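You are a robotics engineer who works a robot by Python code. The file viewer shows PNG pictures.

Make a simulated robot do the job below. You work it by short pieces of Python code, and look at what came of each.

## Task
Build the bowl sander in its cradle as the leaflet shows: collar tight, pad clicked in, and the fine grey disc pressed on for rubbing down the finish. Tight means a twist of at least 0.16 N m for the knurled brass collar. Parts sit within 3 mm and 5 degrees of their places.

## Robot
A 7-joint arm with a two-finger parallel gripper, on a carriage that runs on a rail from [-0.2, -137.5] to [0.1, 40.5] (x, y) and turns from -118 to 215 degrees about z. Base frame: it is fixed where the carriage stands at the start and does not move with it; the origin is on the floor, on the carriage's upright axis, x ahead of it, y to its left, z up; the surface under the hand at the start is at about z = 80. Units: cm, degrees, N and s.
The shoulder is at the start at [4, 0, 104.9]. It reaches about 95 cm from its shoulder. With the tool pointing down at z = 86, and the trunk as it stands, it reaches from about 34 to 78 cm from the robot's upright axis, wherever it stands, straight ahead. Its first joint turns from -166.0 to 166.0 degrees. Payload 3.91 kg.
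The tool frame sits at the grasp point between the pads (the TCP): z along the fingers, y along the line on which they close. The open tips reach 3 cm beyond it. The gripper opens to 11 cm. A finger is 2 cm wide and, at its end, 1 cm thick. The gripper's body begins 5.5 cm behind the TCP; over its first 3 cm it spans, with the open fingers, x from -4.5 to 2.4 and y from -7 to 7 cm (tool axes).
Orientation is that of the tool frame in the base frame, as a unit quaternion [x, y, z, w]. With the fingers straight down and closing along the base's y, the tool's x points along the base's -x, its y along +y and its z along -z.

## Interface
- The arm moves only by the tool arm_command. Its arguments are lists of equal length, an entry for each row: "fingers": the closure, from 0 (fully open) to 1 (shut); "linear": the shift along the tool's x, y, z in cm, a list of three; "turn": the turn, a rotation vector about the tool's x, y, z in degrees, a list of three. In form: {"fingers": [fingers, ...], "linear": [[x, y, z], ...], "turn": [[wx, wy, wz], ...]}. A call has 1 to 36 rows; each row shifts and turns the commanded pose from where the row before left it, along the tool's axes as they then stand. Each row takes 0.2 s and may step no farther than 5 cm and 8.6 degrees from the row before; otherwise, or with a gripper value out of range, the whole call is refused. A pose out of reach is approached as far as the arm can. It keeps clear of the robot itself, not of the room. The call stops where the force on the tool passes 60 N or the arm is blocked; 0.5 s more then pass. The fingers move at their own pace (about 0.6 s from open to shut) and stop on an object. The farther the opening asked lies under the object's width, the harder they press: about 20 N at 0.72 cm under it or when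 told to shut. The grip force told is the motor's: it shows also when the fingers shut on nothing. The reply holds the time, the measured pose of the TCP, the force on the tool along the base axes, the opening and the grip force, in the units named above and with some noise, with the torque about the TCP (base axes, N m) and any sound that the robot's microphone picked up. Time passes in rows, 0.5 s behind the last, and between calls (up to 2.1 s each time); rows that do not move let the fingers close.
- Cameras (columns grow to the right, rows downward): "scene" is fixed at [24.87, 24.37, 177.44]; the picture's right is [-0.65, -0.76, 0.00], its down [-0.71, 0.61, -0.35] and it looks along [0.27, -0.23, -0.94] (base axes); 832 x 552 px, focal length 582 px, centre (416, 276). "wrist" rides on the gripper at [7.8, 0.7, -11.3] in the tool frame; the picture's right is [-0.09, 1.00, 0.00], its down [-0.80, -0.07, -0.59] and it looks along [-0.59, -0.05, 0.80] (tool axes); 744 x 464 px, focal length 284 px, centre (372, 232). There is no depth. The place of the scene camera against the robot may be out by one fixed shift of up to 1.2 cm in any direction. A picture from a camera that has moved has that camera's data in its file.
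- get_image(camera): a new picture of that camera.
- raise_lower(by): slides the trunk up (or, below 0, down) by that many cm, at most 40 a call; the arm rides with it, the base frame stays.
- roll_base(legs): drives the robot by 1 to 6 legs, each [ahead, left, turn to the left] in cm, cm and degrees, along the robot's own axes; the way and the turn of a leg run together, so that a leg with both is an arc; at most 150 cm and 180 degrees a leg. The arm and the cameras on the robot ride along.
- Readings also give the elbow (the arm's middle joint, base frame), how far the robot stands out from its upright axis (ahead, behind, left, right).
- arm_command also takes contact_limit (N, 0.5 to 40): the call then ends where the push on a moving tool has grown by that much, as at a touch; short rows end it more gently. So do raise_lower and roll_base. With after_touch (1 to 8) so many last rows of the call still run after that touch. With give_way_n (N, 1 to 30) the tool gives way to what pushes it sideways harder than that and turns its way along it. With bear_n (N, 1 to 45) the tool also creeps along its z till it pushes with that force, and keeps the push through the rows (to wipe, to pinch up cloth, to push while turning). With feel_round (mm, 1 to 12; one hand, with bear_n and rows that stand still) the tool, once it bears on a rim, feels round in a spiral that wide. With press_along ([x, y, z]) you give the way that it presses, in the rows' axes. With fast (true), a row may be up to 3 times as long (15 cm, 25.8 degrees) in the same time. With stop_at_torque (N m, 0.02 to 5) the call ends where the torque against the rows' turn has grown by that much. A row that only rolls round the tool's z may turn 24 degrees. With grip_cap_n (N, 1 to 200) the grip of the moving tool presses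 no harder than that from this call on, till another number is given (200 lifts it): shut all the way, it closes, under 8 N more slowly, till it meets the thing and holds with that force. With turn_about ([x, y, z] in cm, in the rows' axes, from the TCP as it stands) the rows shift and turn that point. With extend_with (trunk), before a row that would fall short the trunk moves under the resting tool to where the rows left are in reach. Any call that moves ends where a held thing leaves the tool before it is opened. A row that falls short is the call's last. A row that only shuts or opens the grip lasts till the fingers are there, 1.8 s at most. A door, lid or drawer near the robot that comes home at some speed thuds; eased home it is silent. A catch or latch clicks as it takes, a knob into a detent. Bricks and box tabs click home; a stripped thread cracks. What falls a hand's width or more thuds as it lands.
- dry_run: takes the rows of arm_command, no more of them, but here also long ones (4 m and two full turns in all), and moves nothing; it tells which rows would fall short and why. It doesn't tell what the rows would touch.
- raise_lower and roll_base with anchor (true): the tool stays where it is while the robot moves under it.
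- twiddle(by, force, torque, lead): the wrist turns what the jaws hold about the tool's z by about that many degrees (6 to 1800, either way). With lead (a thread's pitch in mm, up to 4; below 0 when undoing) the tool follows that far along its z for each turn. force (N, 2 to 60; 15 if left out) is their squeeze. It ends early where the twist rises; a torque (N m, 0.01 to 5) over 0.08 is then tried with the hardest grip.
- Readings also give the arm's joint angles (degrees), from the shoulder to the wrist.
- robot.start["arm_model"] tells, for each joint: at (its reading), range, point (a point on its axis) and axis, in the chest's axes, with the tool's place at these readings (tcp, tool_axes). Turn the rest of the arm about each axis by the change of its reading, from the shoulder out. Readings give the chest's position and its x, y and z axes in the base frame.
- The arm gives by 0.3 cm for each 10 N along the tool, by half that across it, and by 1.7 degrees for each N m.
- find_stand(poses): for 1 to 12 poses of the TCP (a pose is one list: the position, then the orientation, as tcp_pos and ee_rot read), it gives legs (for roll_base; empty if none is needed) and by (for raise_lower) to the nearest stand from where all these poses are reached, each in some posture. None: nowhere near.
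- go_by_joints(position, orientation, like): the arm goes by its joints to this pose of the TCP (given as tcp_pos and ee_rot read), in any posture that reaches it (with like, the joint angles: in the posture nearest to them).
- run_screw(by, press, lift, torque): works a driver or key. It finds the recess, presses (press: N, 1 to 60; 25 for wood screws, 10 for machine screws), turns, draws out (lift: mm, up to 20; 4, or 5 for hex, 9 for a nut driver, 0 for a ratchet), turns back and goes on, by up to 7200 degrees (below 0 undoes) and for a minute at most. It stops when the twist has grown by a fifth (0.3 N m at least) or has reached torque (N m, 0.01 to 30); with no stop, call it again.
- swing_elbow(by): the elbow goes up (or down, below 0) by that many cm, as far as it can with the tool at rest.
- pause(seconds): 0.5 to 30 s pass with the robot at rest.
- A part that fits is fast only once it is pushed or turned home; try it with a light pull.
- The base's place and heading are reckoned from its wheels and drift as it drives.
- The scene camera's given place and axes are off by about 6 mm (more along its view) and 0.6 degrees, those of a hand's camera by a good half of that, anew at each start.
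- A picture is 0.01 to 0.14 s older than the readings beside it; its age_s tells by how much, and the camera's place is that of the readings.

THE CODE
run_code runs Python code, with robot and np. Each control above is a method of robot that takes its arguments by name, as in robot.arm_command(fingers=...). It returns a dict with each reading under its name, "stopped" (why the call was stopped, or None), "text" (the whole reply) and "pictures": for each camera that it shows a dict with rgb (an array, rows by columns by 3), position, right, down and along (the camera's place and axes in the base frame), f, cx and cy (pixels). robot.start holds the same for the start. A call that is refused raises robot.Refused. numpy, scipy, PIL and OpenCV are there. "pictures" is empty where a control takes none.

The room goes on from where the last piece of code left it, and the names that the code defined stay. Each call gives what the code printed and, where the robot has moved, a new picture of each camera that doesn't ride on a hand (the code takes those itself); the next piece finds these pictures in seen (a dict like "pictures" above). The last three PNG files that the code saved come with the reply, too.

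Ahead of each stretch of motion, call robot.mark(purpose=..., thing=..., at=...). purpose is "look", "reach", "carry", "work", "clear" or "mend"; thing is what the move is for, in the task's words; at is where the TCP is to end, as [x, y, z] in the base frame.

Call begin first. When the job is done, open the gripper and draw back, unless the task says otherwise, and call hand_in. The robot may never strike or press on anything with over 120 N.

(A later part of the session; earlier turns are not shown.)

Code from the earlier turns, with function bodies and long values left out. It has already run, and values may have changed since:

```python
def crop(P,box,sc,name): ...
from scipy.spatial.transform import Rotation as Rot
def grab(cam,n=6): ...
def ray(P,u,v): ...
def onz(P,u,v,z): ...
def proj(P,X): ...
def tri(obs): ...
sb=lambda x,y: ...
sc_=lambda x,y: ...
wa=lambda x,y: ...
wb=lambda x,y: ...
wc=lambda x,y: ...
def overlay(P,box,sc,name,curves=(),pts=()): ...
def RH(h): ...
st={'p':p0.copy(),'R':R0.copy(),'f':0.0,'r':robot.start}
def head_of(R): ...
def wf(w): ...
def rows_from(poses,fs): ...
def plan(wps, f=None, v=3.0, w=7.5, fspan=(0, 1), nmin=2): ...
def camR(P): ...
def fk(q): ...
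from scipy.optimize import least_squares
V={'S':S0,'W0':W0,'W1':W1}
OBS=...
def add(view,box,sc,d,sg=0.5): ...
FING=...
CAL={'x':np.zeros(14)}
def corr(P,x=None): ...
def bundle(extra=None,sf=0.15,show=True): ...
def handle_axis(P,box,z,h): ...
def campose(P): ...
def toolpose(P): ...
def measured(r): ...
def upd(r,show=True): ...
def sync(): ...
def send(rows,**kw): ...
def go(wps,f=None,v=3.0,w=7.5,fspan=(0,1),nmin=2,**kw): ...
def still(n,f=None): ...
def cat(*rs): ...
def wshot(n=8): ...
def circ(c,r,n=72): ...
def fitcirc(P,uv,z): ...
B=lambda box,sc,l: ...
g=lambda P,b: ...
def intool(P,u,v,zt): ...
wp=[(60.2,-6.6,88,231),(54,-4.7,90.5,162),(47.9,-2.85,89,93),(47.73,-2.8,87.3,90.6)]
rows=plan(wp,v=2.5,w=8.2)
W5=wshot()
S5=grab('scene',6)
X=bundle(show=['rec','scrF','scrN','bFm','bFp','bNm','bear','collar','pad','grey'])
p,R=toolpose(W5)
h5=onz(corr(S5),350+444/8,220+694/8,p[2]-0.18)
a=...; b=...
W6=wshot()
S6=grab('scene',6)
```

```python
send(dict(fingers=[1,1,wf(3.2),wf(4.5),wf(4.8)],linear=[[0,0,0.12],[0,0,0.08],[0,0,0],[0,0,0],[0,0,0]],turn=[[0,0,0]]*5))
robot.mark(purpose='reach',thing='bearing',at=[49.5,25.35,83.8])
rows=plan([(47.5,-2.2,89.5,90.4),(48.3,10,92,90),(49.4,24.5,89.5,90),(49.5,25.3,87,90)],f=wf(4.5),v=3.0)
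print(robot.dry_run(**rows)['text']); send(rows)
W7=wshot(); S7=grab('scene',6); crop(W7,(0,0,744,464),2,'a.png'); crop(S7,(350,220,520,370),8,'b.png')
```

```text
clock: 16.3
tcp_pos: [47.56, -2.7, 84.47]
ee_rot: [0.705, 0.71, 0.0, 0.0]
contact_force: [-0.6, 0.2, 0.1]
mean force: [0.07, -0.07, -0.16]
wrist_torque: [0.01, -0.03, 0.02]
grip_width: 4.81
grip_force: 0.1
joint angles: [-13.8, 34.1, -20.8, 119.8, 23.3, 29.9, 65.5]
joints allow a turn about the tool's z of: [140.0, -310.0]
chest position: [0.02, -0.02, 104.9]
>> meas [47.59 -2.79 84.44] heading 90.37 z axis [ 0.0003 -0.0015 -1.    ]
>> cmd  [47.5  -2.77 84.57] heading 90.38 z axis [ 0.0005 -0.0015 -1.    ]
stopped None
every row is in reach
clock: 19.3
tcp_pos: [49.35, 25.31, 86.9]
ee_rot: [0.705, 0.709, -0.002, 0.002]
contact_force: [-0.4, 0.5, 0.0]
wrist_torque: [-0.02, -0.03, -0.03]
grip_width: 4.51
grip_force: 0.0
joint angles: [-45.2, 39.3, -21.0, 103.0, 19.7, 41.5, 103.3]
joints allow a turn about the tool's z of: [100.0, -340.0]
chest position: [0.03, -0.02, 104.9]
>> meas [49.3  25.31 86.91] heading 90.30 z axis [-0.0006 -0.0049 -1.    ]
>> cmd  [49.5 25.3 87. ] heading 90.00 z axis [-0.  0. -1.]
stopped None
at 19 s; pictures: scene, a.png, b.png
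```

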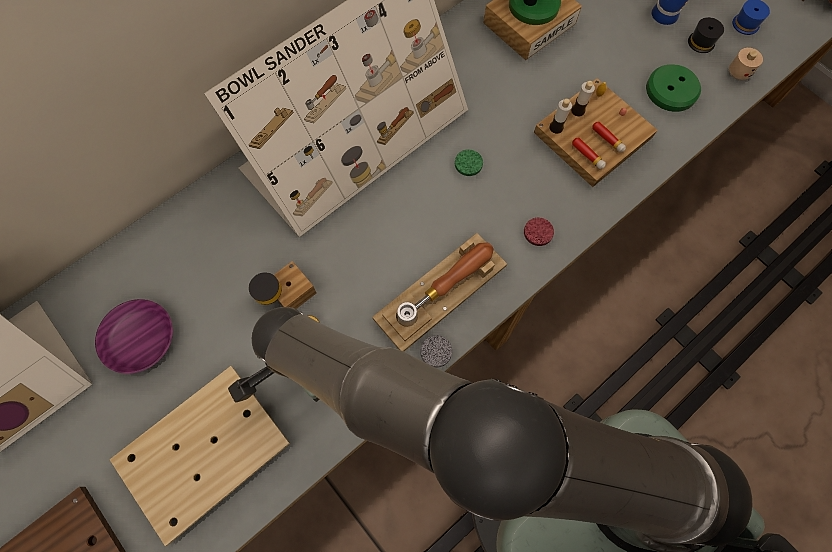

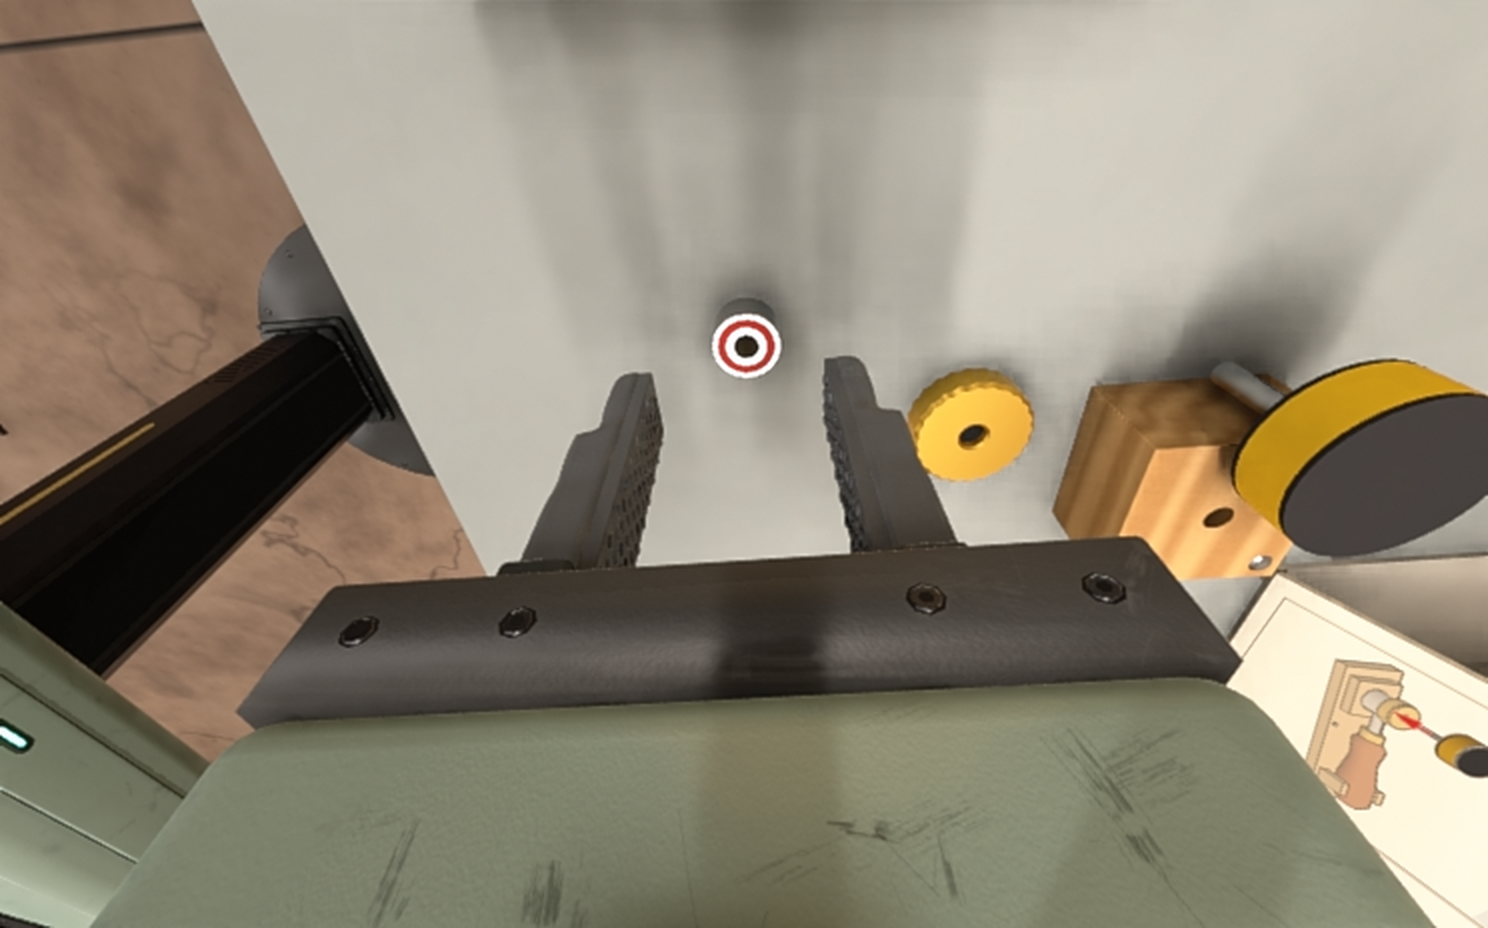

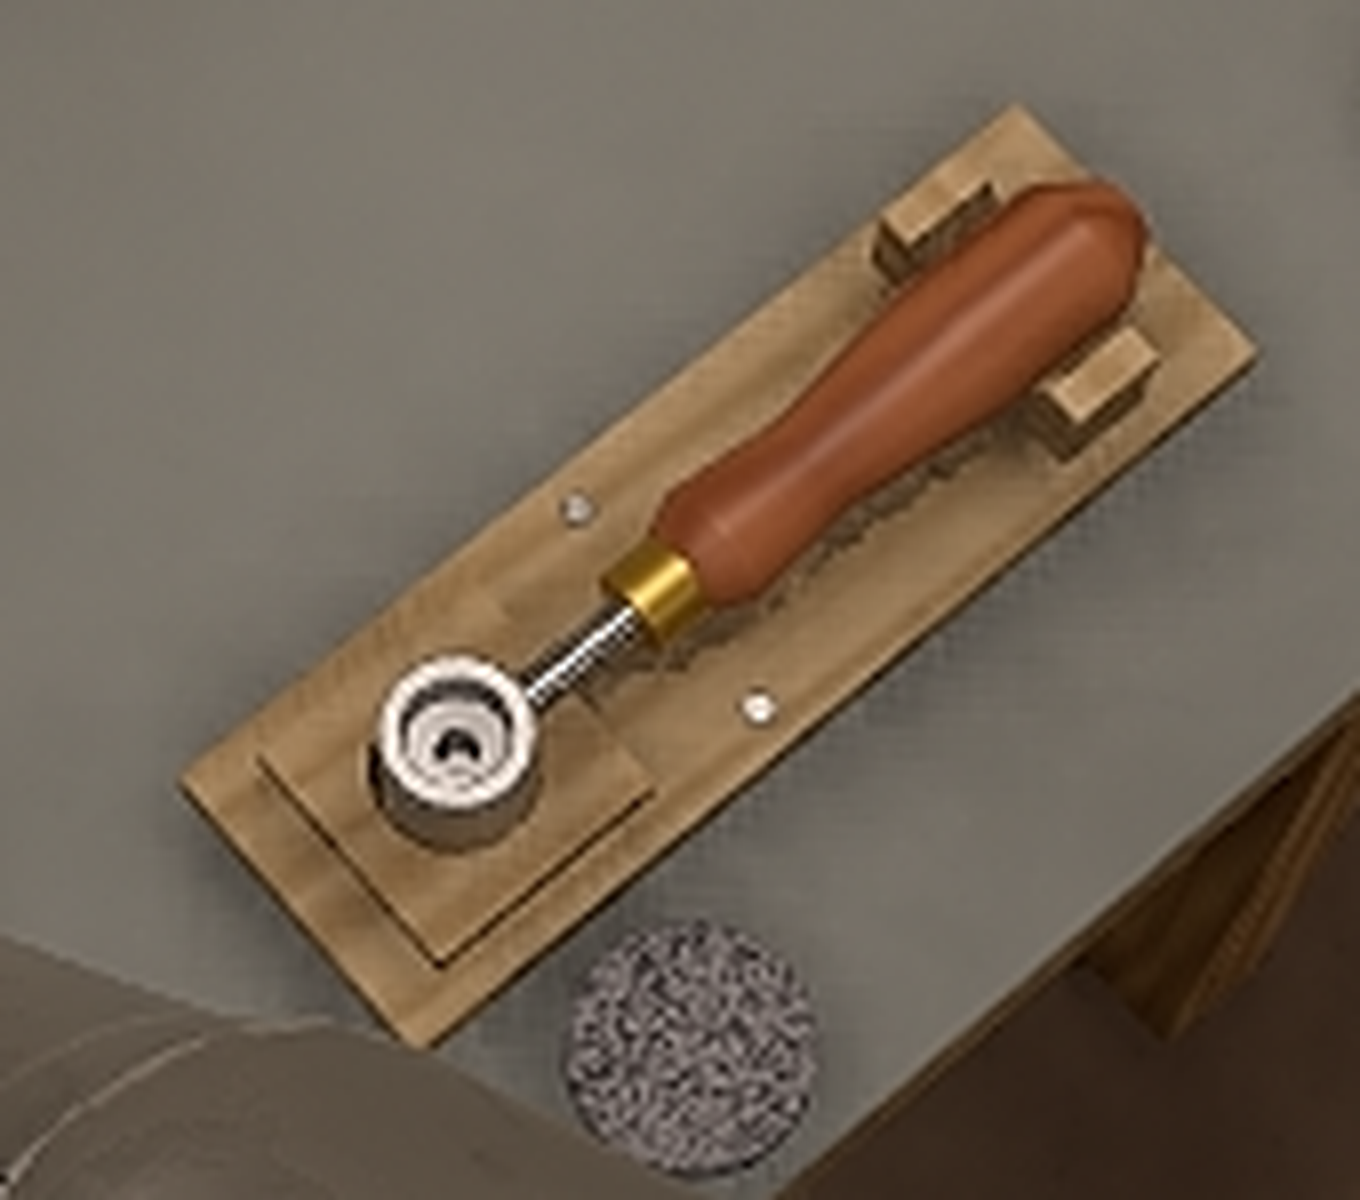

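```python
Wg=dict(W7); Wg['rgb']=(255*(W7['rgb']/255.)**0.7).astype(np.uint8)
crop(Wg,(300,135,450,245),9,'a.png'); crop(W7,(445,170,535,250),12,'b.png'); crop(W7,(520,165,744,300),6,'c.png')
```

```text
at 19 s; pictures: a.png, b.png, c.png
```

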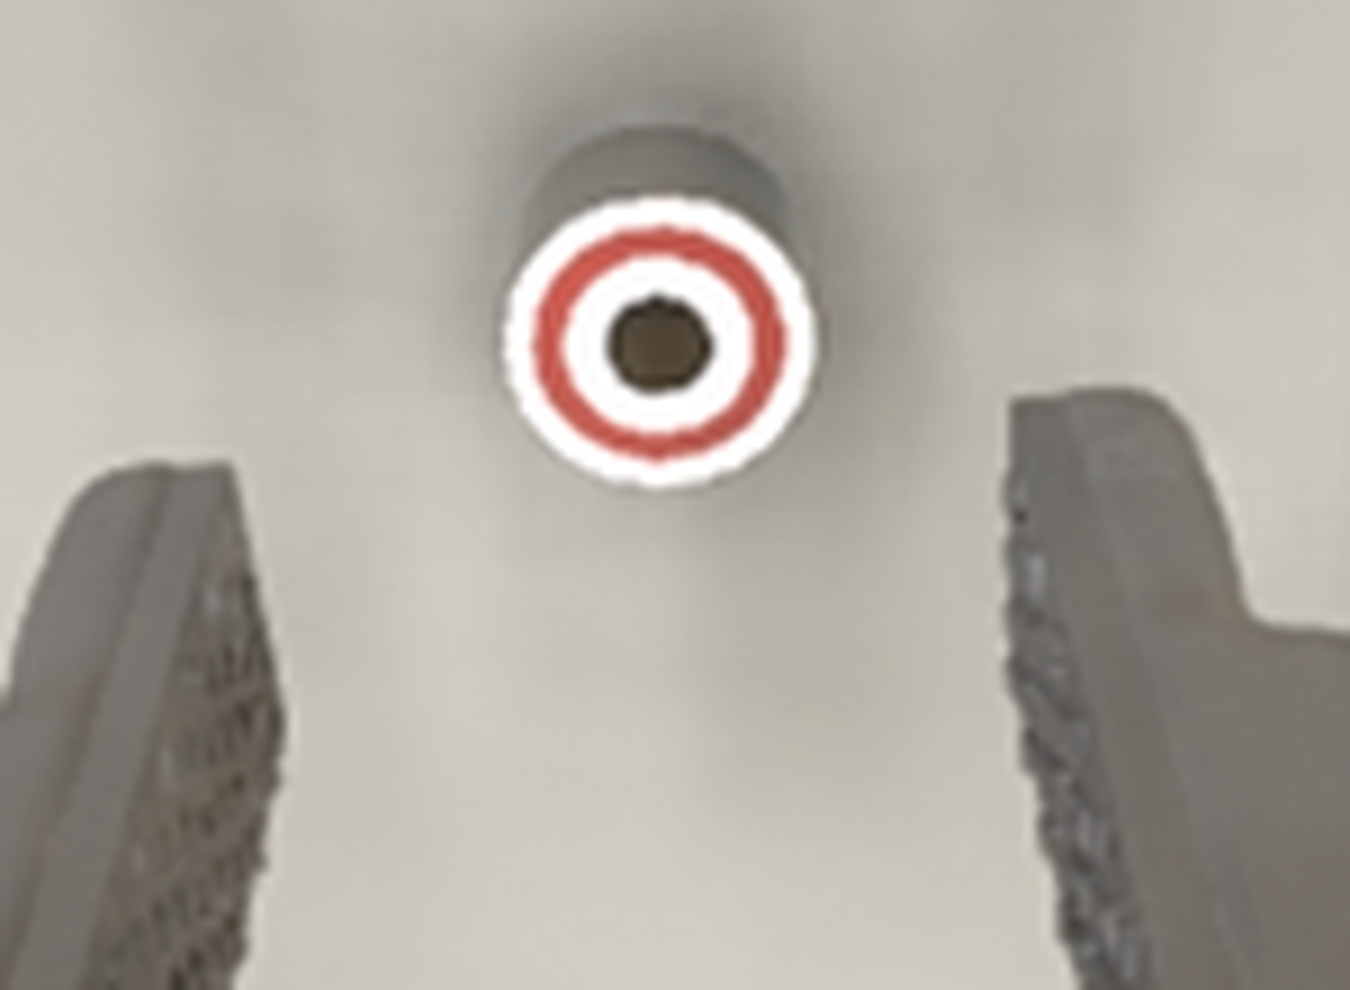

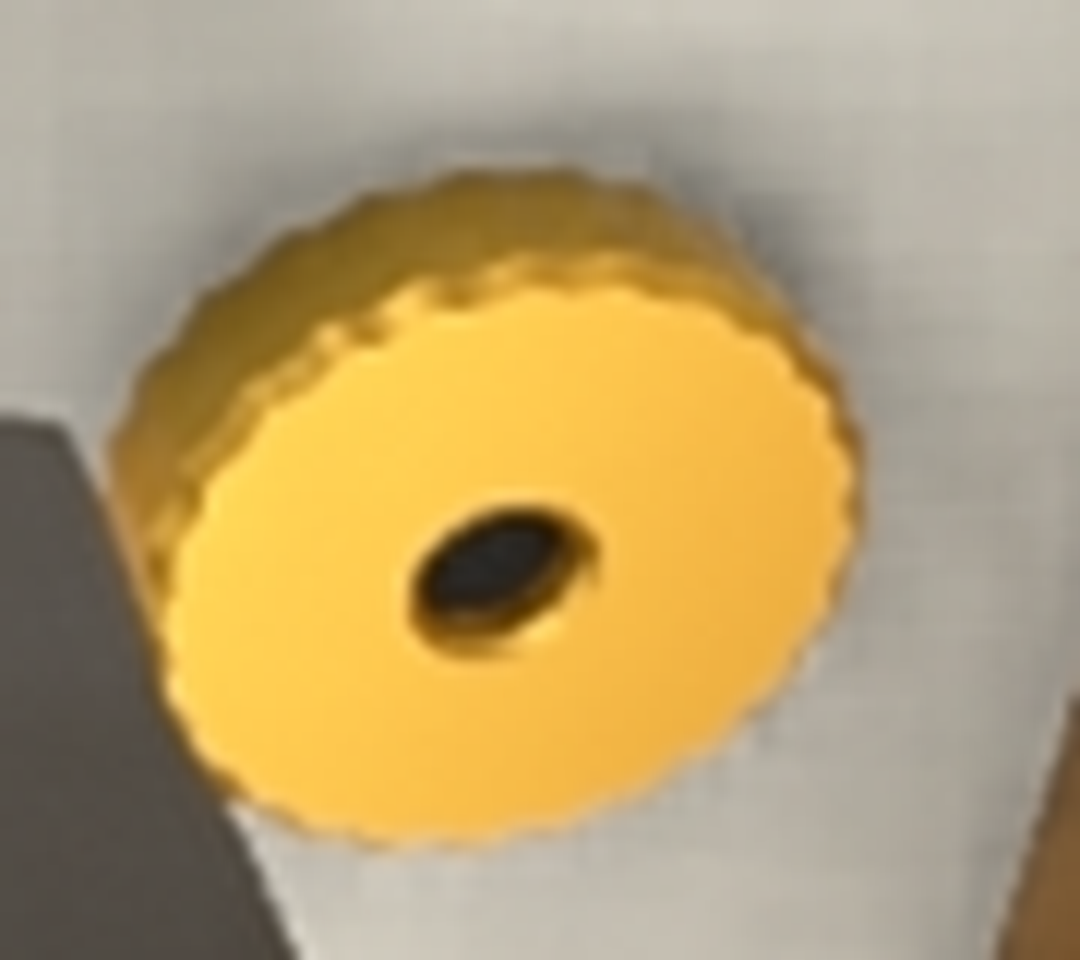

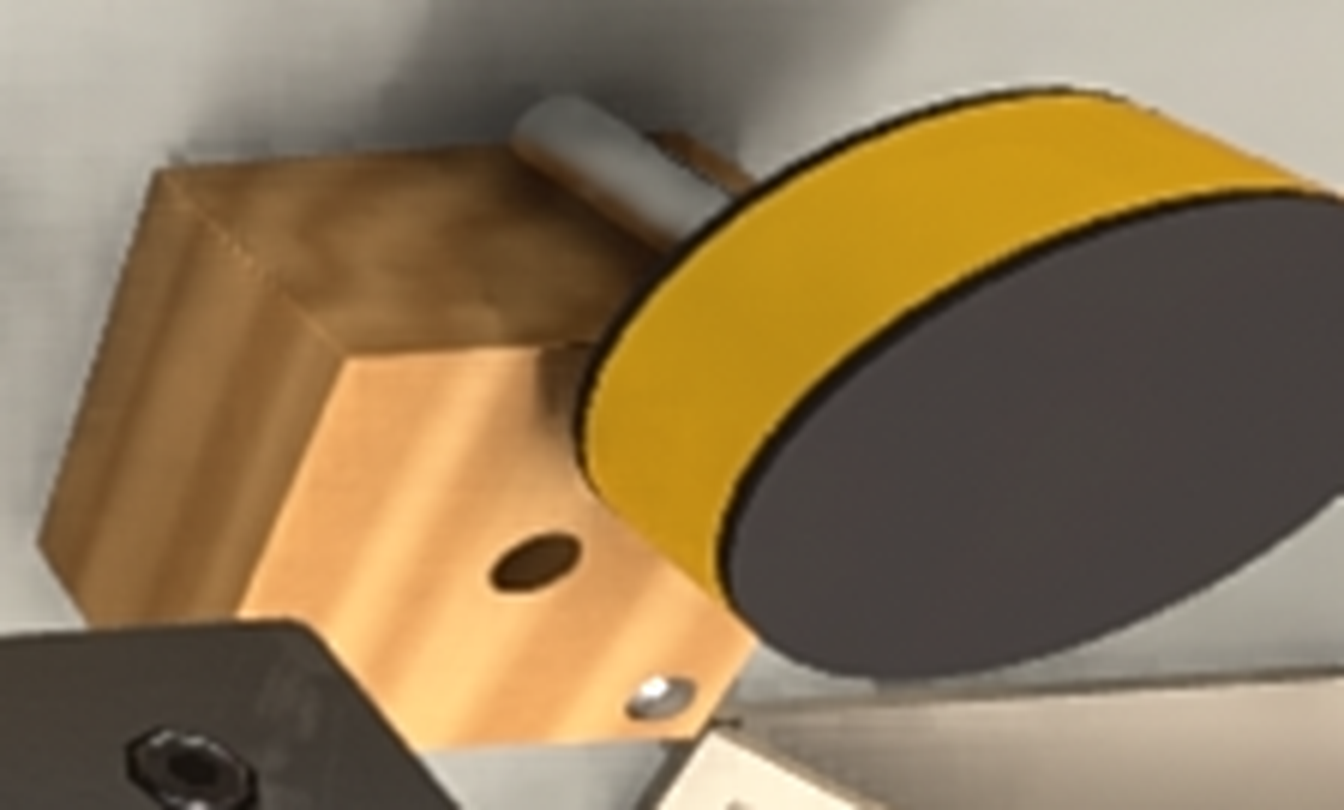

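```python
V['W7']=W7
add('W7',(300,135),9,dict(bear=(660,345))); add('W7',(445,170),12,dict(collar=(505,582)))
add('W7',(520,165),6,dict(sthole=(536,562),sNp=(346,357),sNp0=(157,169),sNm0=(37,543),sFm=(693,737)))
FING+=[('W7',(300+234/9,135+463/9),1,-1),('W7',(300+1011/9,135+399/9),1,1)]
for k,P in V.items():
    if k!='S': P['fk0']=P['fk']
def bundle(sf=0.1,show=True):
    names=sorted({o[1] for o in OBS if sum(q[1]==o[1] for q in OBS)>1})
    ob=[o for o in OBS if o[1] in names]; ws=[k for k in V if V[k]['f']<400]; nw=6*len(ws)
    for k in ws: V[k].setdefault('fk0',V[k]['fk'])
    X0=[tri([(corr(V[o[0]]),o[2],o[3]) for o in ob if o[1]==n])[0] for n in names]
    def res(z):
        x=z[:14];D=z[16:16+nw].reshape(-1,6);X=dict(zip(names,z[16+nw:].reshape(-1,3)))
        for k,d in zip(ws,D): V[k]['fk']=(V[k]['fk0'][0]+d[:3],Rot.from_rotvec(np.radians(d[3:])).as_matrix()@V[k]['fk0'][1])
        C={k:corr(P,x) for k,P in V.items()}
        r=[(proj(C[o[0]],X[o[1]])-o[2:4])/o[4] for o in ob]
        for vw,uv,sx,sy in FING:
            p,R=toolpose(V[vw]); r.append((proj(C[vw],p+R@[sx*z[14],sy*V[vw]['gw']/2,z[15]])-uv)/0.5)
        r.append(x/np.array([.25,.25,1]+[.3]*3+[.9]*3+[.5]*3+[sf,sf])); r.append([(z[14]-1)/.2,(z[15]-3)/.01])
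        r.append((D/[.06,.06,.06,.08,.08,.08]).ravel())
        zs=np.array([X[n][2] for n in('cFm','cNm','cNp','cFp')]); r.append((zs-zs.mean())/0.03)
        return np.concatenate(r)
    s=least_squares(res,np.r_[CAL['x'],1,3,np.zeros(nw),np.ravel(X0)],loss='soft_l1',max_nfev=25); res(s.x)
    CAL['x']=s.x[:14]; X=dict(zip(names,s.x[16+nw:].reshape(-1,3))); sd=np.sqrt(np.diag(np.linalg.inv(s.jac.T@s.jac)))
    print('cal',s.x[:16]);print('sd ',sd[:16]);print('cost',s.cost,len(s.fun)); print(dict(zip(ws,s.x[16:16+nw].reshape(-1,6))))
    for i,n in enumerate(names):
        if show is True or n in show: print(n,X[n],sd[16+nw+3*i:19+nw+3*i],[(o[0],np.round(s.fun[2*j:2*j+2]*o[4],1).tolist()) for j,o in enumerate(ob) if o[1]==n])
    return X
X=bundle()
p,R=toolpose(W7); print('bear in tool',R.T@(X['bear']-p))
print(fitcirc(W7,B((300,135),9,[(503,343),(660,196),(818,341),(660,489),(548,240),(773,443),(550,447),(771,238)]),X['bear'][2]))
for z in(80,80.1,80.2,80.3): print(z,np.linalg.norm(onz(corr(W7),300+655/9,135+124/9,z)[:2]-X['bear'][:2]))
```

```text
cal [-0.14  0.12  0.57  0.04  0.12 -0.1   0.39  0.13 -0.71  0.08  0.19  0.25  0.01  0.01  0.92  3.  ]
sd  [0.04 0.04 0.05 0.13 0.14 0.1  0.58 0.51 0.32 0.28 0.35 0.15 0.1  0.1  0.02 0.01]
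cost 19.09443772404288 232
{'W0': array([ 0.02,  0.  , -0.01, -0.03,  0.02, -0.01]), 'W1': array([-0.03,  0.01,  0.01,  0.  ,  0.02,  0.02]), 'W2': array([ 0.01, -0.03,  0.  ,  0.01, -0.01,  0.03]), 'W4': array([-0.05, -0.04, -0.04, -0.02, -0.  , -0.01]), 'W5': array([ 0.11,  0.11, -0.01,  0.01, -0.01, -0.01]), 'W7': array([-0.01, -0.  ,  0.07, -0.01, -0.02,  0.  ])}
bFm [50.58  4.42 81.92] [0.05 0.07 0.09] [('S', [-0.2, 0.3]), ('W0', [0.0, 0.6]), ('W1', [0.2, 0.4]), ('W2', [0.3, -0.2]), ('W4', [-0.2, -0.1])]
bFp [50.56 10.43 81.93] [0.05 0.11 0.1 ] [('W2', [0.1, 0.1]), ('S', [-0.3, -0.5]), ('W4', [-0.0, -0.2])]
bNm [44.59  4.42 81.91] [0.06 0.06 0.09] [('S', [-0.1, -0.2]), ('W0', [0.0, -0.1]), ('W1', [0.3, 0.2]), ('W2', [-0.1, -0.1])]
bNp [44.61 10.37 81.86] [0.08 0.11 0.16] [('S', [-0.1, -0.2]), ('W0', [0.0, -0.2])]
bear [49.47 25.47 81.19] [0.05 0.06 0.1 ] [('S', [0.1, 0.0]), ('W0', [-0.0, 0.1]), ('W1', [-0.0, -0.1]), ('W2', [-0.0, 0.0]), ('W4', [-0.0, 0.1]), ('W7', [-0.1, -0.0])]
cFm [ 51.57 -12.53  80.94] [0.08 0.07 0.09] [('S', [0.1, -0.4]), ('W0', [-0.3, -0.2]), ('W1', [0.4, 0.1])]
cFp [51.51 11.9  80.94] [0.05 0.07 0.08] [('S', [-0.1, -0.4]), ('W0', [-0.2, -0.2]), ('W1', [0.2, -0.4]), ('W2', [0.1, 0.2]), ('W4', [-0.1, -0.0])]
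cNm [ 43.66 -12.57  80.94] [0.07 0.07 0.09] [('S', [0.1, 0.1]), ('W0', [0.4, -0.2]), ('W1', [-0.3, 0.1])]
cNp [43.61 11.88 80.94] [0.06 0.07 0.09] [('S', [-0.4, -0.6]), ('W0', [0.3, -0.1]), ('W1', [0.2, 0.1]), ('W2', [-0.1, -0.2])]
collar [57.21 21.29 80.99] [0.05 0.06 0.1 ] [('S', [0.0, 0.0]), ('W0', [0.1, -0.1]), ('W1', [-0.1, 0.2]), ('W7', [-0.0, -0.0])]
green [ 63.58 -21.53  80.52] [0.21 0.11 0.32] [('S', [0.2, 0.1]), ('W0', [-0.2, -0.2]), ('W1', [0.1, 0.4])]
grey [39.95  7.3  80.63] [0.06 0.1  0.16] [('S', [0.3, 0.2]), ('W0', [-0.5, 0.1]), ('W1', [0.4, 0.2])]
head [57.21 -9.83 83.25] [0.08 0.05 0.14] [('S', [0.0, 0.1]), ('W0', [-0.0, 0.1]), ('W1', [0.0, -0.0])]
pad [65.5  22.9  86.57] [0.11 0.11 0.16] [('S', [0.1, 0.2]), ('W0', [-0.1, 0.2])]
rec [47.51  7.44 81.9 ] [0.07 0.1  0.15] [('S', [-0.0, 0.0]), ('W0', [0.1, 0.1]), ('W1', [-0.1, -0.1])]
red [ 44.65 -21.54  80.37] [0.13 0.1  0.34] [('S', [-0.0, -0.0]), ('W0', [0.0, -0.0])]
sFm [67.45 16.42 83.83] [0.08 0.08 0.12] [('S', [-0.1, 0.1]), ('W0', [-0.1, -0.2]), ('W7', [0.0, 0.1])]
sNm [61.53 16.41 83.71] [0.11 0.11 0.17] [('S', [-0.1, -0.2]), ('W0', [0.0, -0.2])]
sNm0 [61.56 16.42 79.84] [0.07 0.08 0.13] [('S', [-0.3, 0.5]), ('W0', [-0.2, -0.5]), ('W7', [0.1, 0.1])]
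sNp [61.53 22.34 83.7 ] [0.07 0.07 0.11] [('S', [-0.1, -0.2]), ('W0', [0.1, 0.1]), ('W7', [-0.1, -0.0])]
sNp0 [61.5  22.37 79.9 ] [0.07 0.07 0.12] [('S', [-0.0, -0.0]), ('W0', [-0.0, -0.2]), ('W7', [0.0, 0.0])]
scrF [50.59  1.41 80.97] [0.04 0.05 0.07] [('S', [-0.0, 0.0]), ('W0', [-0.0, 0.1]), ('W1', [0.0, -0.2]), ('W2', [-0.1, 0.0]), ('W4', [0.1, -0.0]), ('W5', [0.1, -0.0])]
scrN [44.61  1.39 80.98] [0.05 0.05 0.08] [('S', [0.1, -0.0]), ('W0', [0.2, 0.3]), ('W1', [-0.2, -0.2]), ('W5', [-0.0, -0.1])]
sthole [64.5  19.4  83.77] [0.06 0.06 0.11] [('S', [0.0, 0.1]), ('W0', [-0.0, -0.1]), ('W7', [0.0, 0.0])]
bear in tool [0.19 0.18 5.79]
(array([49.48, 25.45,  1.1 ]), np.float64(0.00326543399527149))
80 1.1323376977675463
80.1 1.169365069912905
80.2 1.2063928632548335
80.3 1.243421040164931
at 19 s; pictures: none, as the robot has not moved
```

```python
robot.mark(purpose='reach',thing='bearing',at=[49.47,25.46,83.55])
go([(49.62,25.45,83.62,90)],f=wf(3.4),v=1.3)
W8=wshot(); crop(W8,(300,135,450,245),9,'a.png')
def redring(P,box):
    im=P['rgb'][box[1]:box[3],box[0]:box[2]].astype(float); w=np.clip(im[...,0]-im[...,1]-50,0,None)*(abs(im[...,1]-im[...,2])<35)
    v,u=np.nonzero(w>15); return np.c_[u+.5+box[0],v+.5+box[1]]
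c,_=fitcirc(W8,redring(W8,(330,160,420,240)),81.15); print(c, st['mR'].T@(np.r_[c[:2],81.15]-st['mp']))
```

```text
clock: 20.7
tcp_pos: [49.5, 25.45, 83.54]
ee_rot: [0.705, 0.709, -0.001, 0.002]
contact_force: [-0.4, 0.2, -0.1]
wrist_torque: [0.0, 0.03, 0.01]
grip_width: 3.33
grip_force: 0.1
joint angles: [-43.9, 43.1, -19.4, 102.6, 21.3, 38.0, 102.1]
joints allow a turn about the tool's z of: [100.0, -340.0]
chest position: [0.01, -0.02, 104.9]
>> meas [49.53 25.42 83.51] heading 90.29 z axis [ 0.0007 -0.0038 -1.    ]
>> cmd  [49.62 25.45 83.62] heading 90.00 z axis [-0.  0. -1.]
stopped None
[49.5  25.43  0.77] [ 0.01 -0.03  2.36]
at 21 s; pictures: scene, a.png
```

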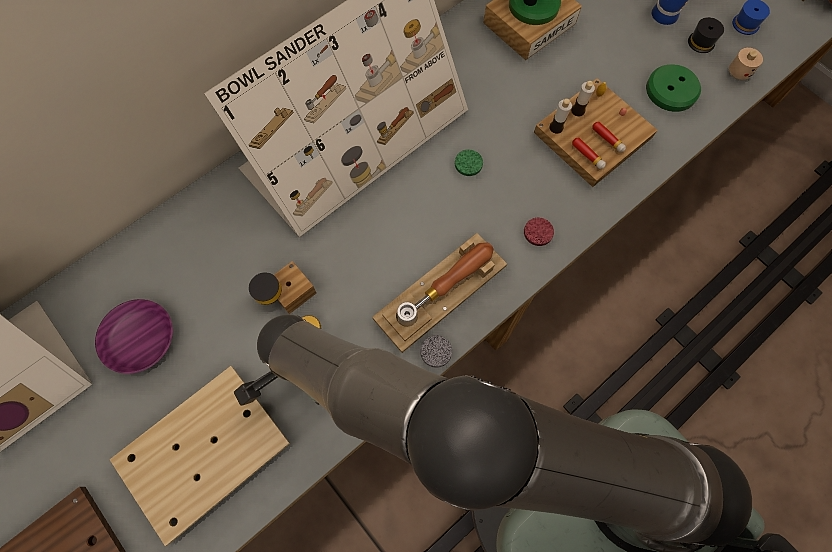

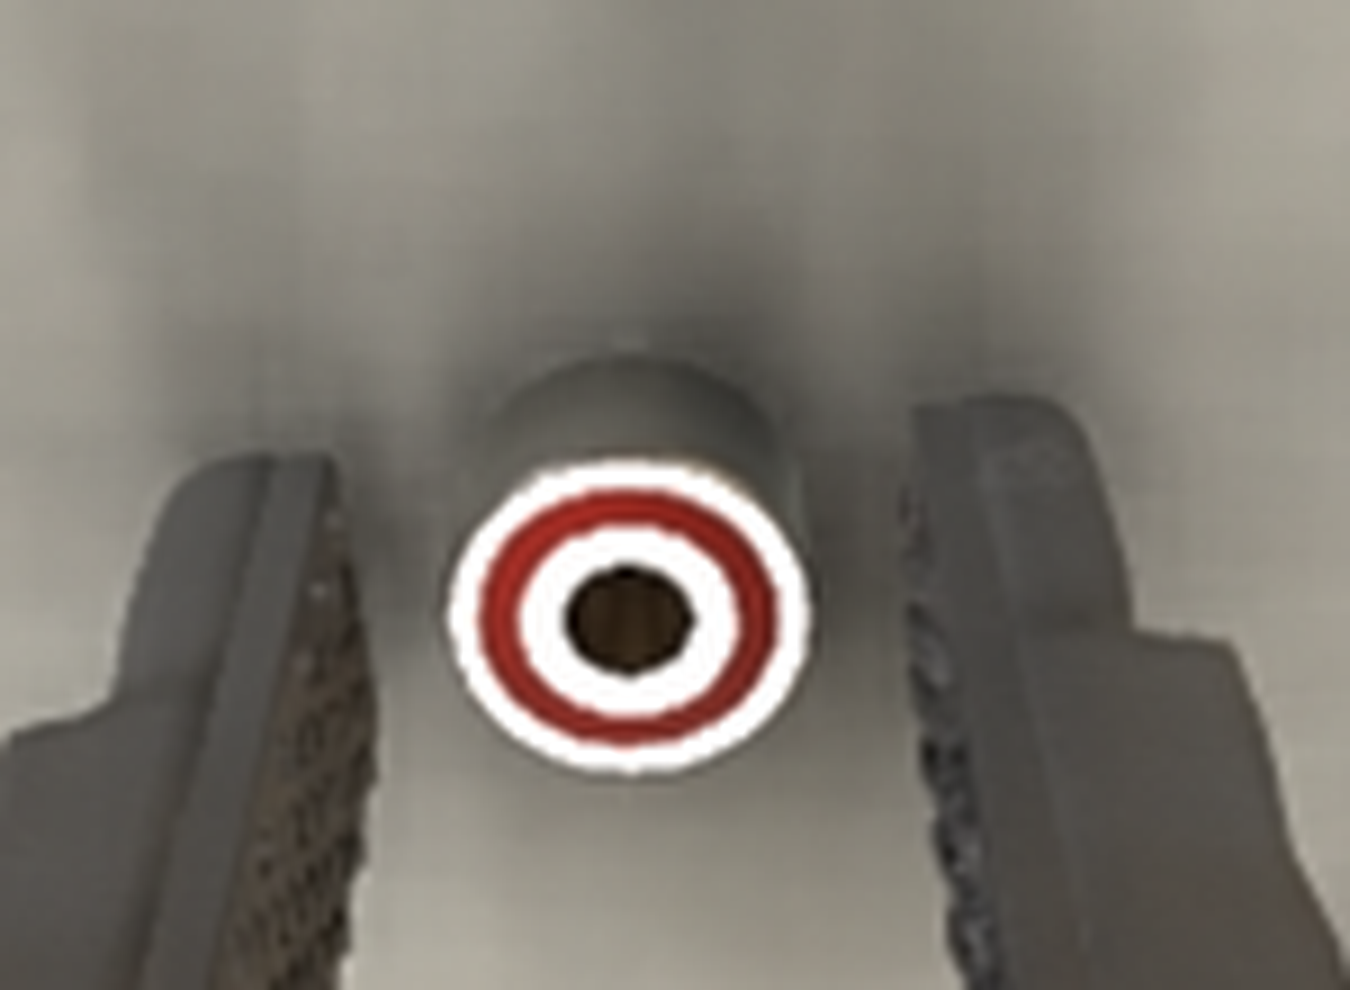

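```python
r=send(still(2,1.0))
assert 1.8<r['grip_width']<2.4
robot.mark(purpose='carry',thing='bearing into the sander head',at=[47.55,7.35,87.3])
go([(49.6,25.2,87.5,90),(48.5,16,92,90),(47.55,7.33,91.2,90)],v=3.0)
W9=wshot(); crop(W9,(0,0,744,464),2,'a.png'); crop(W9,(300,125,450,245),9,'b.png')
```

```text
clock: 21.5
tcp_pos: [49.5, 25.45, 83.53]
ee_rot: [0.705, 0.709, -0.001, 0.002]
contact_force: [0.1, -0.8, -0.4]
mean force: [0.09, 0.07, 0.21]
wrist_torque: [-0.02, 0.02, -0.05]
grip_width: 2.04
grip_force: 19.9
joint angles: [-43.9, 43.1, -19.4, 102.6, 21.3, 38.0, 102.1]
joints allow a turn about the tool's z of: [100.0, -340.0]
chest position: [0.02, -0.02, 104.9]
>> meas [49.53 25.42 83.51] heading 90.29 z axis [ 0.0007 -0.0038 -1.    ]
>> cmd  [49.62 25.45 83.62] heading 90.00 z axis [-0.  0. -1.]
stopped None
clock: 24.0
tcp_pos: [47.85, 7.44, 91.23]
ee_rot: [0.705, 0.709, -0.001, 0.002]
contact_force: [0.6, -0.7, -0.6]
wrist_torque: [-0.01, -0.01, 0.02]
grip_width: 2.04
grip_force: 20.1
joint angles: [-30.4, 26.8, -24.8, 117.4, 17.2, 39.2, 84.2]
joints allow a turn about the tool's z of: [130.0, -330.0]
chest position: [0.02, -0.01, 104.9]
>> meas [47.82  7.42 91.2 ] heading 90.30 z axis [ 0.0011 -0.0027 -1.    ]
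>> cmd  [47.55  7.33 91.2 ] heading 90.00 z axis [-0.  0. -1.]
stopped None
at 24 s; pictures: scene, a.png, b.png
```

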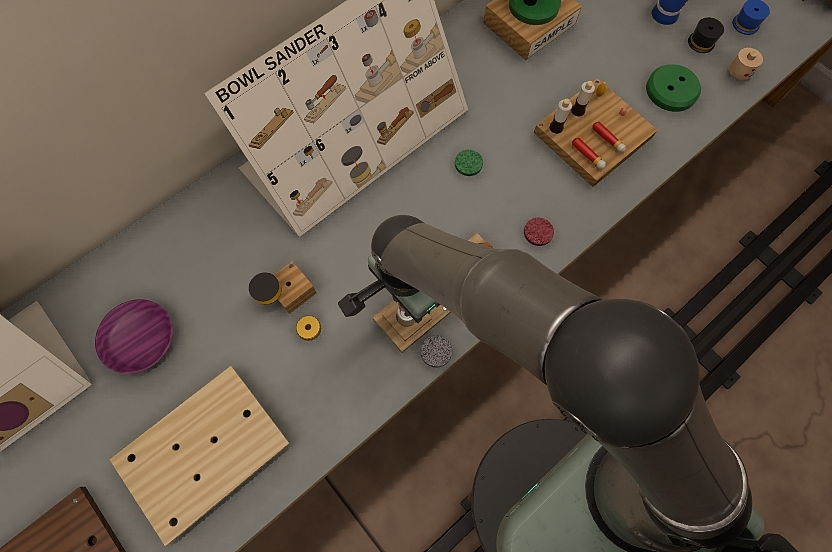

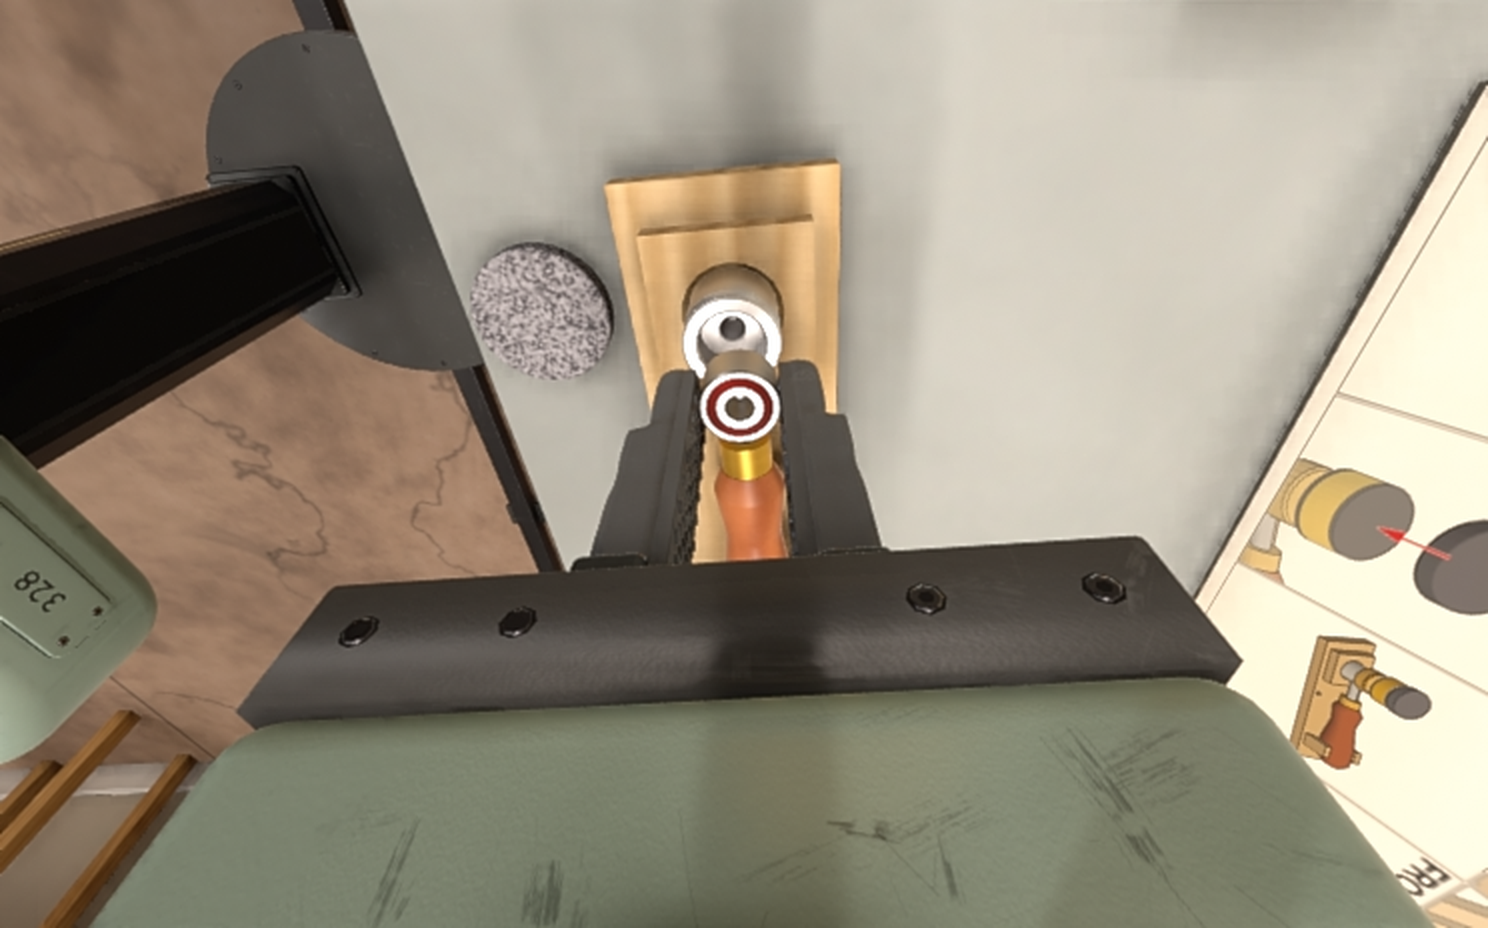

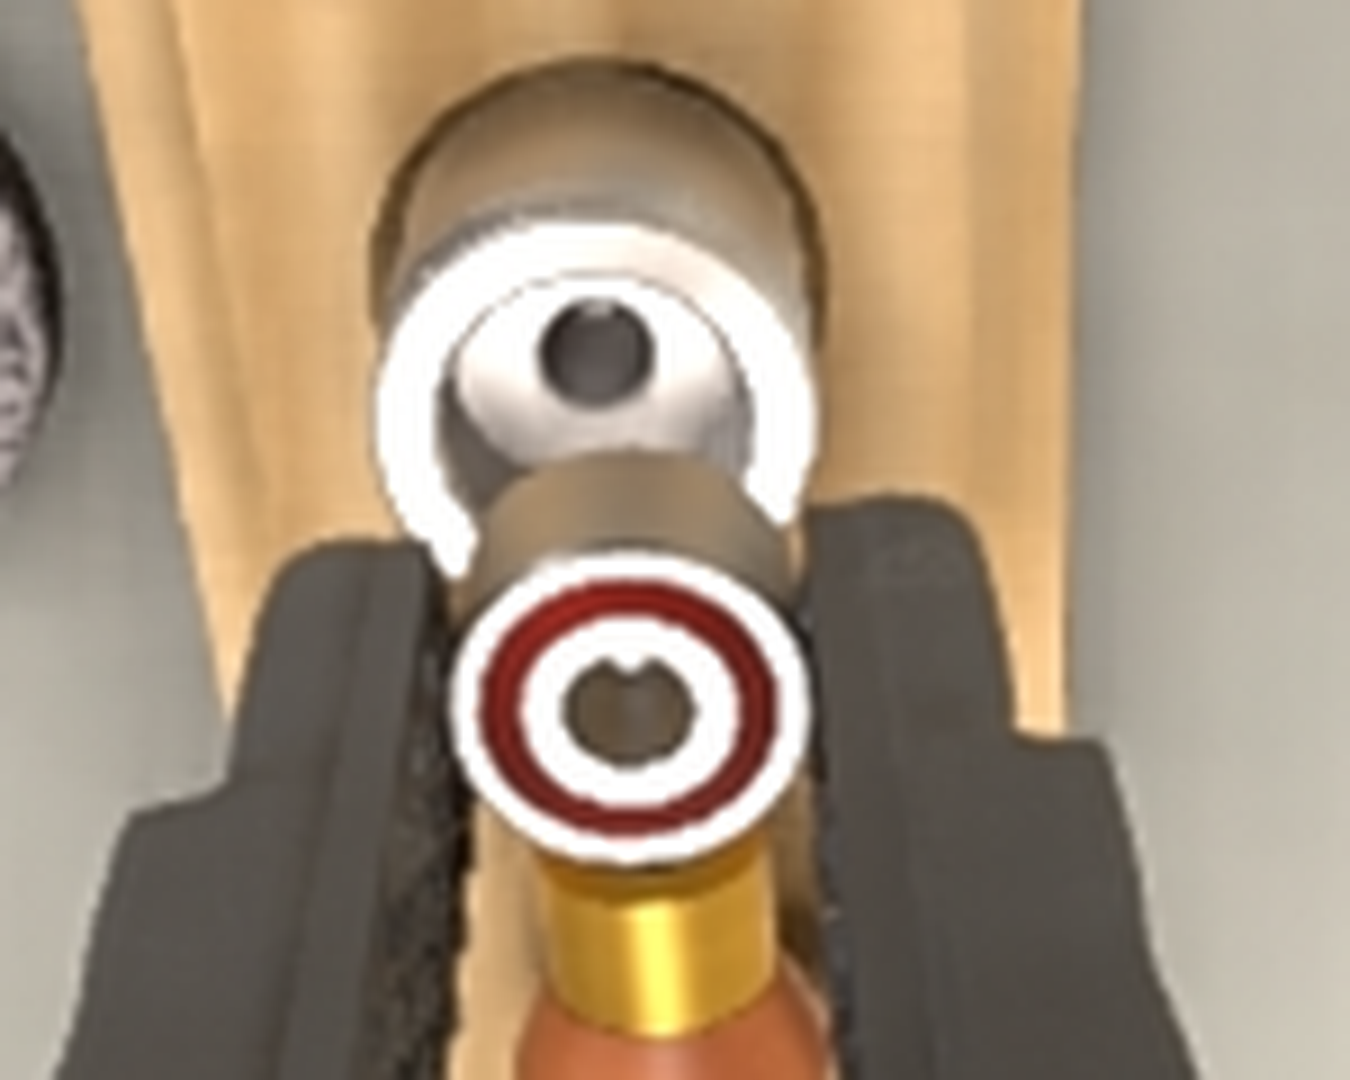

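```python
V['W9']=W9
crop(W9,(295,72,430,130),10,'a.png')
p,R=toolpose(W9)
outer=B((300,125),9,[(375,420),(397,325),(470,250),(590,221),(715,250),(795,330),(816,415),(800,500),(395,512),(440,568)])
inner=B((300,125),9,[(436,425),(456,345),(520,288),(595,270),(680,290),(738,350),(754,420),(746,470),(450,490),(475,527)])
for z in(84.15,84.25,84.35):
    for l in(outer,inner):
        c,e=fitcirc(W9,l,z); print(z,c,round(e,3),R.T@(np.r_[c[:2],z]-p))
c,_=fitcirc(W9,redring(W9,(345,185,395,219)),p[2]-2.36); print('bearing',c,R.T@(np.r_[c[:2],p[2]-2.36]-p))
for z in(82.9,83.0,83.1): print(onz(corr(W9),300+597/9,125+352/9,z))
print(onz(corr(S7),350+456/8,220+733/8,84.25))
```

```text
84.15 [47.49  7.06  1.66] 0.014 [-0.34 -0.34  7.05]
84.15 [47.49  7.11  1.21] 0.019 [-0.28 -0.34  7.05]
84.25 [47.5   7.11  1.65] 0.014 [-0.29 -0.33  6.95]
84.25 [47.5   7.16  1.2 ] 0.019 [-0.24 -0.33  6.95]
84.35 [47.5   7.15  1.64] 0.014 [-0.25 -0.33  6.85]
84.35 [47.5   7.21  1.2 ] 0.019 [-0.19 -0.33  6.85]
bearing [47.8   7.42  0.77] [ 0.01 -0.02  2.36]
[47.5   7.17 82.9 ]
[47.5   7.22 83.  ]
[47.51  7.26 83.1 ]
[47.59  7.33 84.25]
at 24 s; pictures: a.png
```

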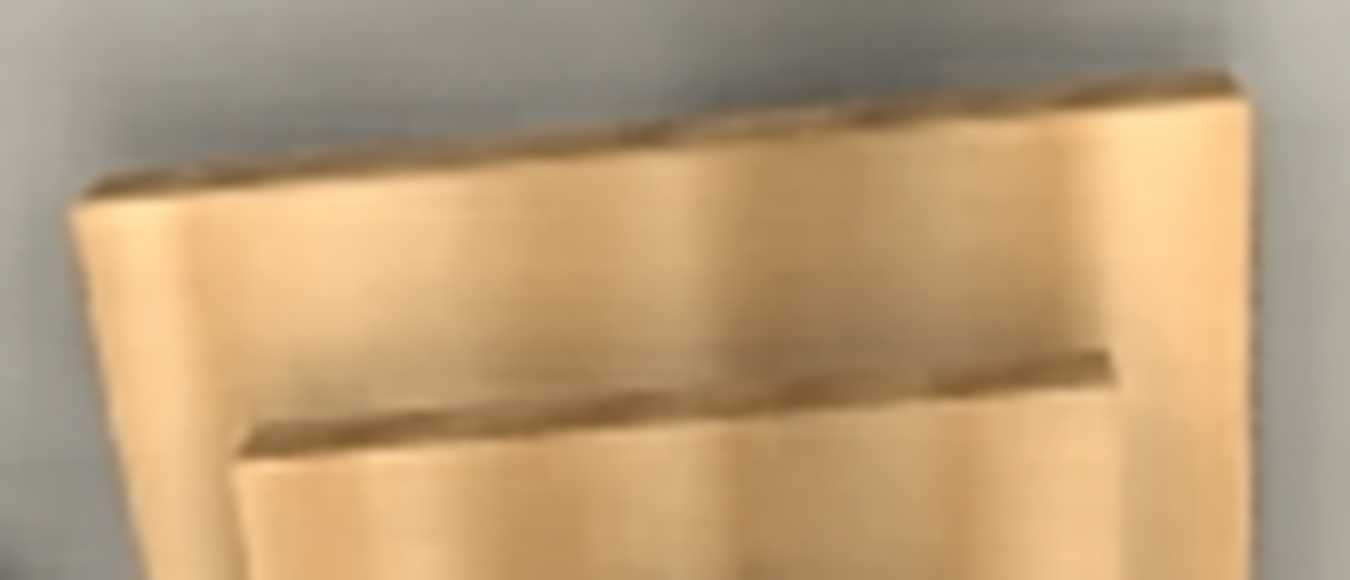

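```python
add('W9',(295,72),10,dict(cNp=(68,204),cFp=(1252,94),bNp=(233,460),bFp=(1118,382)),0.4)
uv=proj(corr(W9),[47.5,7.135,84.25]); OBS+=[('W9','head2',*uv,0.3),('S','head2',350+456/8,220+733/8,0.25)]
X=bundle(show=['head2','head','rec','bNp','bFp','bNm','bFm','cNp','cFp','bear','collar','pad','grey','sNp0'])
p,R=toolpose(W9); print(R.T@(X['head2']-p))
```

```text
cal [-0.13  0.12  0.56  0.02  0.14 -0.1   0.51 -0.03 -0.61  0.16  0.27  0.27  0.01  0.01  0.92  3.  ]
sd  [0.04 0.04 0.04 0.12 0.14 0.1  0.6  0.49 0.32 0.27 0.36 0.15 0.1  0.1  0.02 0.01]
cost 20.97103953515657 250
{'W0': array([ 0.02, -0.  , -0.01, -0.04,  0.01, -0.01]), 'W1': array([-0.03, -0.  ,  0.01,  0.  ,  0.02,  0.02]), 'W2': array([-0.01, -0.04,  0.01,  0.01, -0.01,  0.03]), 'W4': array([-0.07, -0.04, -0.03, -0.01, -0.  , -0.02]), 'W5': array([ 0.09,  0.08, -0.  ,  0.01, -0.01, -0.01]), 'W7': array([-0.03, -0.02,  0.09, -0.02, -0.02, -0.  ]), 'W9': array([ 0.04,  0.06, -0.02,  0.01, -0.01, -0.  ])}
bFm [50.56  4.4  81.96] [0.04 0.06 0.08] [('S', [-0.2, 0.3]), ('W0', [0.0, 0.6]), ('W1', [0.2, 0.4]), ('W2', [0.3, -0.2]), ('W4', [-0.2, -0.1])]
bFp [50.53 10.4  81.96] [0.04 0.05 0.08] [('W2', [0.2, -0.0]), ('S', [-0.2, -0.5]), ('W4', [0.1, -0.4]), ('W9', [0.2, -0.1])]
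bNm [44.58  4.4  81.95] [0.05 0.06 0.08] [('S', [-0.1, -0.2]), ('W0', [-0.0, -0.1]), ('W1', [0.3, 0.2]), ('W2', [-0.1, -0.1])]
bNp [44.57 10.36 81.89] [0.05 0.06 0.11] [('S', [-0.1, 0.0]), ('W0', [0.1, -0.4]), ('W9', [0.1, 0.0])]
bear [49.46 25.46 81.21] [0.05 0.06 0.09] [('S', [0.1, 0.0]), ('W0', [-0.0, 0.0]), ('W1', [-0.0, -0.1]), ('W2', [-0.0, 0.1]), ('W4', [-0.1, 0.1]), ('W7', [-0.1, 0.0])]
cFp [51.5  11.87 80.98] [0.04 0.05 0.08] [('S', [-0.0, -0.5]), ('W0', [-0.3, -0.1]), ('W1', [0.1, -0.3]), ('W2', [0.1, 0.3]), ('W4', [-0.1, 0.1]), ('W9', [-0.1, -0.0])]
cNp [43.6  11.86 80.97] [0.05 0.06 0.08] [('S', [-0.4, -0.6]), ('W0', [0.2, -0.1]), ('W1', [0.2, 0.1]), ('W2', [-0.0, -0.2]), ('W9', [0.0, -0.0])]
collar [57.19 21.28 81.01] [0.05 0.06 0.1 ] [('S', [0.0, 0.0]), ('W0', [0.1, -0.1]), ('W1', [-0.1, 0.2]), ('W7', [-0.0, 0.0])]
grey [39.93  7.28 80.68] [0.06 0.1  0.16] [('S', [0.2, 0.2]), ('W0', [-0.5, 0.1]), ('W1', [0.4, 0.2])]
head [57.19 -9.84 83.28] [0.08 0.05 0.14] [('S', [0.0, 0.2]), ('W0', [-0.0, 0.1]), ('W1', [-0.0, 0.0])]
head2 [47.56  7.32 84.47] [0.05 0.08 0.17] [('W9', [-0.1, -0.1]), ('S', [0.0, -0.2])]
pad [65.49 22.88 86.6 ] [0.11 0.11 0.16] [('S', [0.1, 0.2]), ('W0', [-0.1, 0.2])]
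rec [47.49  7.42 81.94] [0.06 0.09 0.15] [('S', [-0.0, 0.0]), ('W0', [0.1, 0.1]), ('W1', [-0.1, -0.1])]
sNp0 [61.49 22.35 79.92] [0.07 0.07 0.12] [('S', [-0.0, -0.0]), ('W0', [-0.0, -0.2]), ('W7', [0.0, 0.0])]
[-0.14 -0.32  6.71]
at 24 s; pictures: none, as the robot has not moved
```

```python
def rel(d,n=3,f=None,turn=(0,0,0)):
    wt=np.ones(n)
    if n>2: wt[0]=.6;wt[-1]=.5
    wt/=wt.sum(); f1=st['f'] if f is None else f
    return dict(fingers=[float(st['f']+(f1-st['f'])*a) if i<n-1 else f1 for i,a in enumerate(np.cumsum(wt))],linear=[(np.array(d)*a).tolist() for a in wt],turn=[(np.array(turn)*a).tolist() for a in wt])
send(rel([-0.17,-0.27,2.7],4))
W10=wshot(); crop(W10,(300,125,450,245),9,'b.png'); crop(W10,(280,72,440,135),9,'a.png')
```

```text
clock: 25.3
tcp_pos: [47.27, 7.27, 88.51]
ee_rot: [0.705, 0.709, -0.001, 0.002]
contact_force: [-0.6, -0.2, 0.0]
wrist_torque: [-0.03, 0.01, 0.0]
grip_width: 2.04
grip_force: 19.8
joint angles: [-28.9, 29.4, -23.2, 119.0, 19.3, 35.2, 82.3]
joints allow a turn about the tool's z of: [130.0, -330.0]
chest position: [0.01, -0.02, 104.9]
>> meas [47.3   7.19 88.47] heading 90.18 z axis [ 0.0002 -0.0033 -1.    ]
>> cmd  [47.28  7.16 88.5 ] heading 90.00 z axis [-0.  0. -1.]
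stopped None
at 25 s; pictures: scene, b.png, a.png
```

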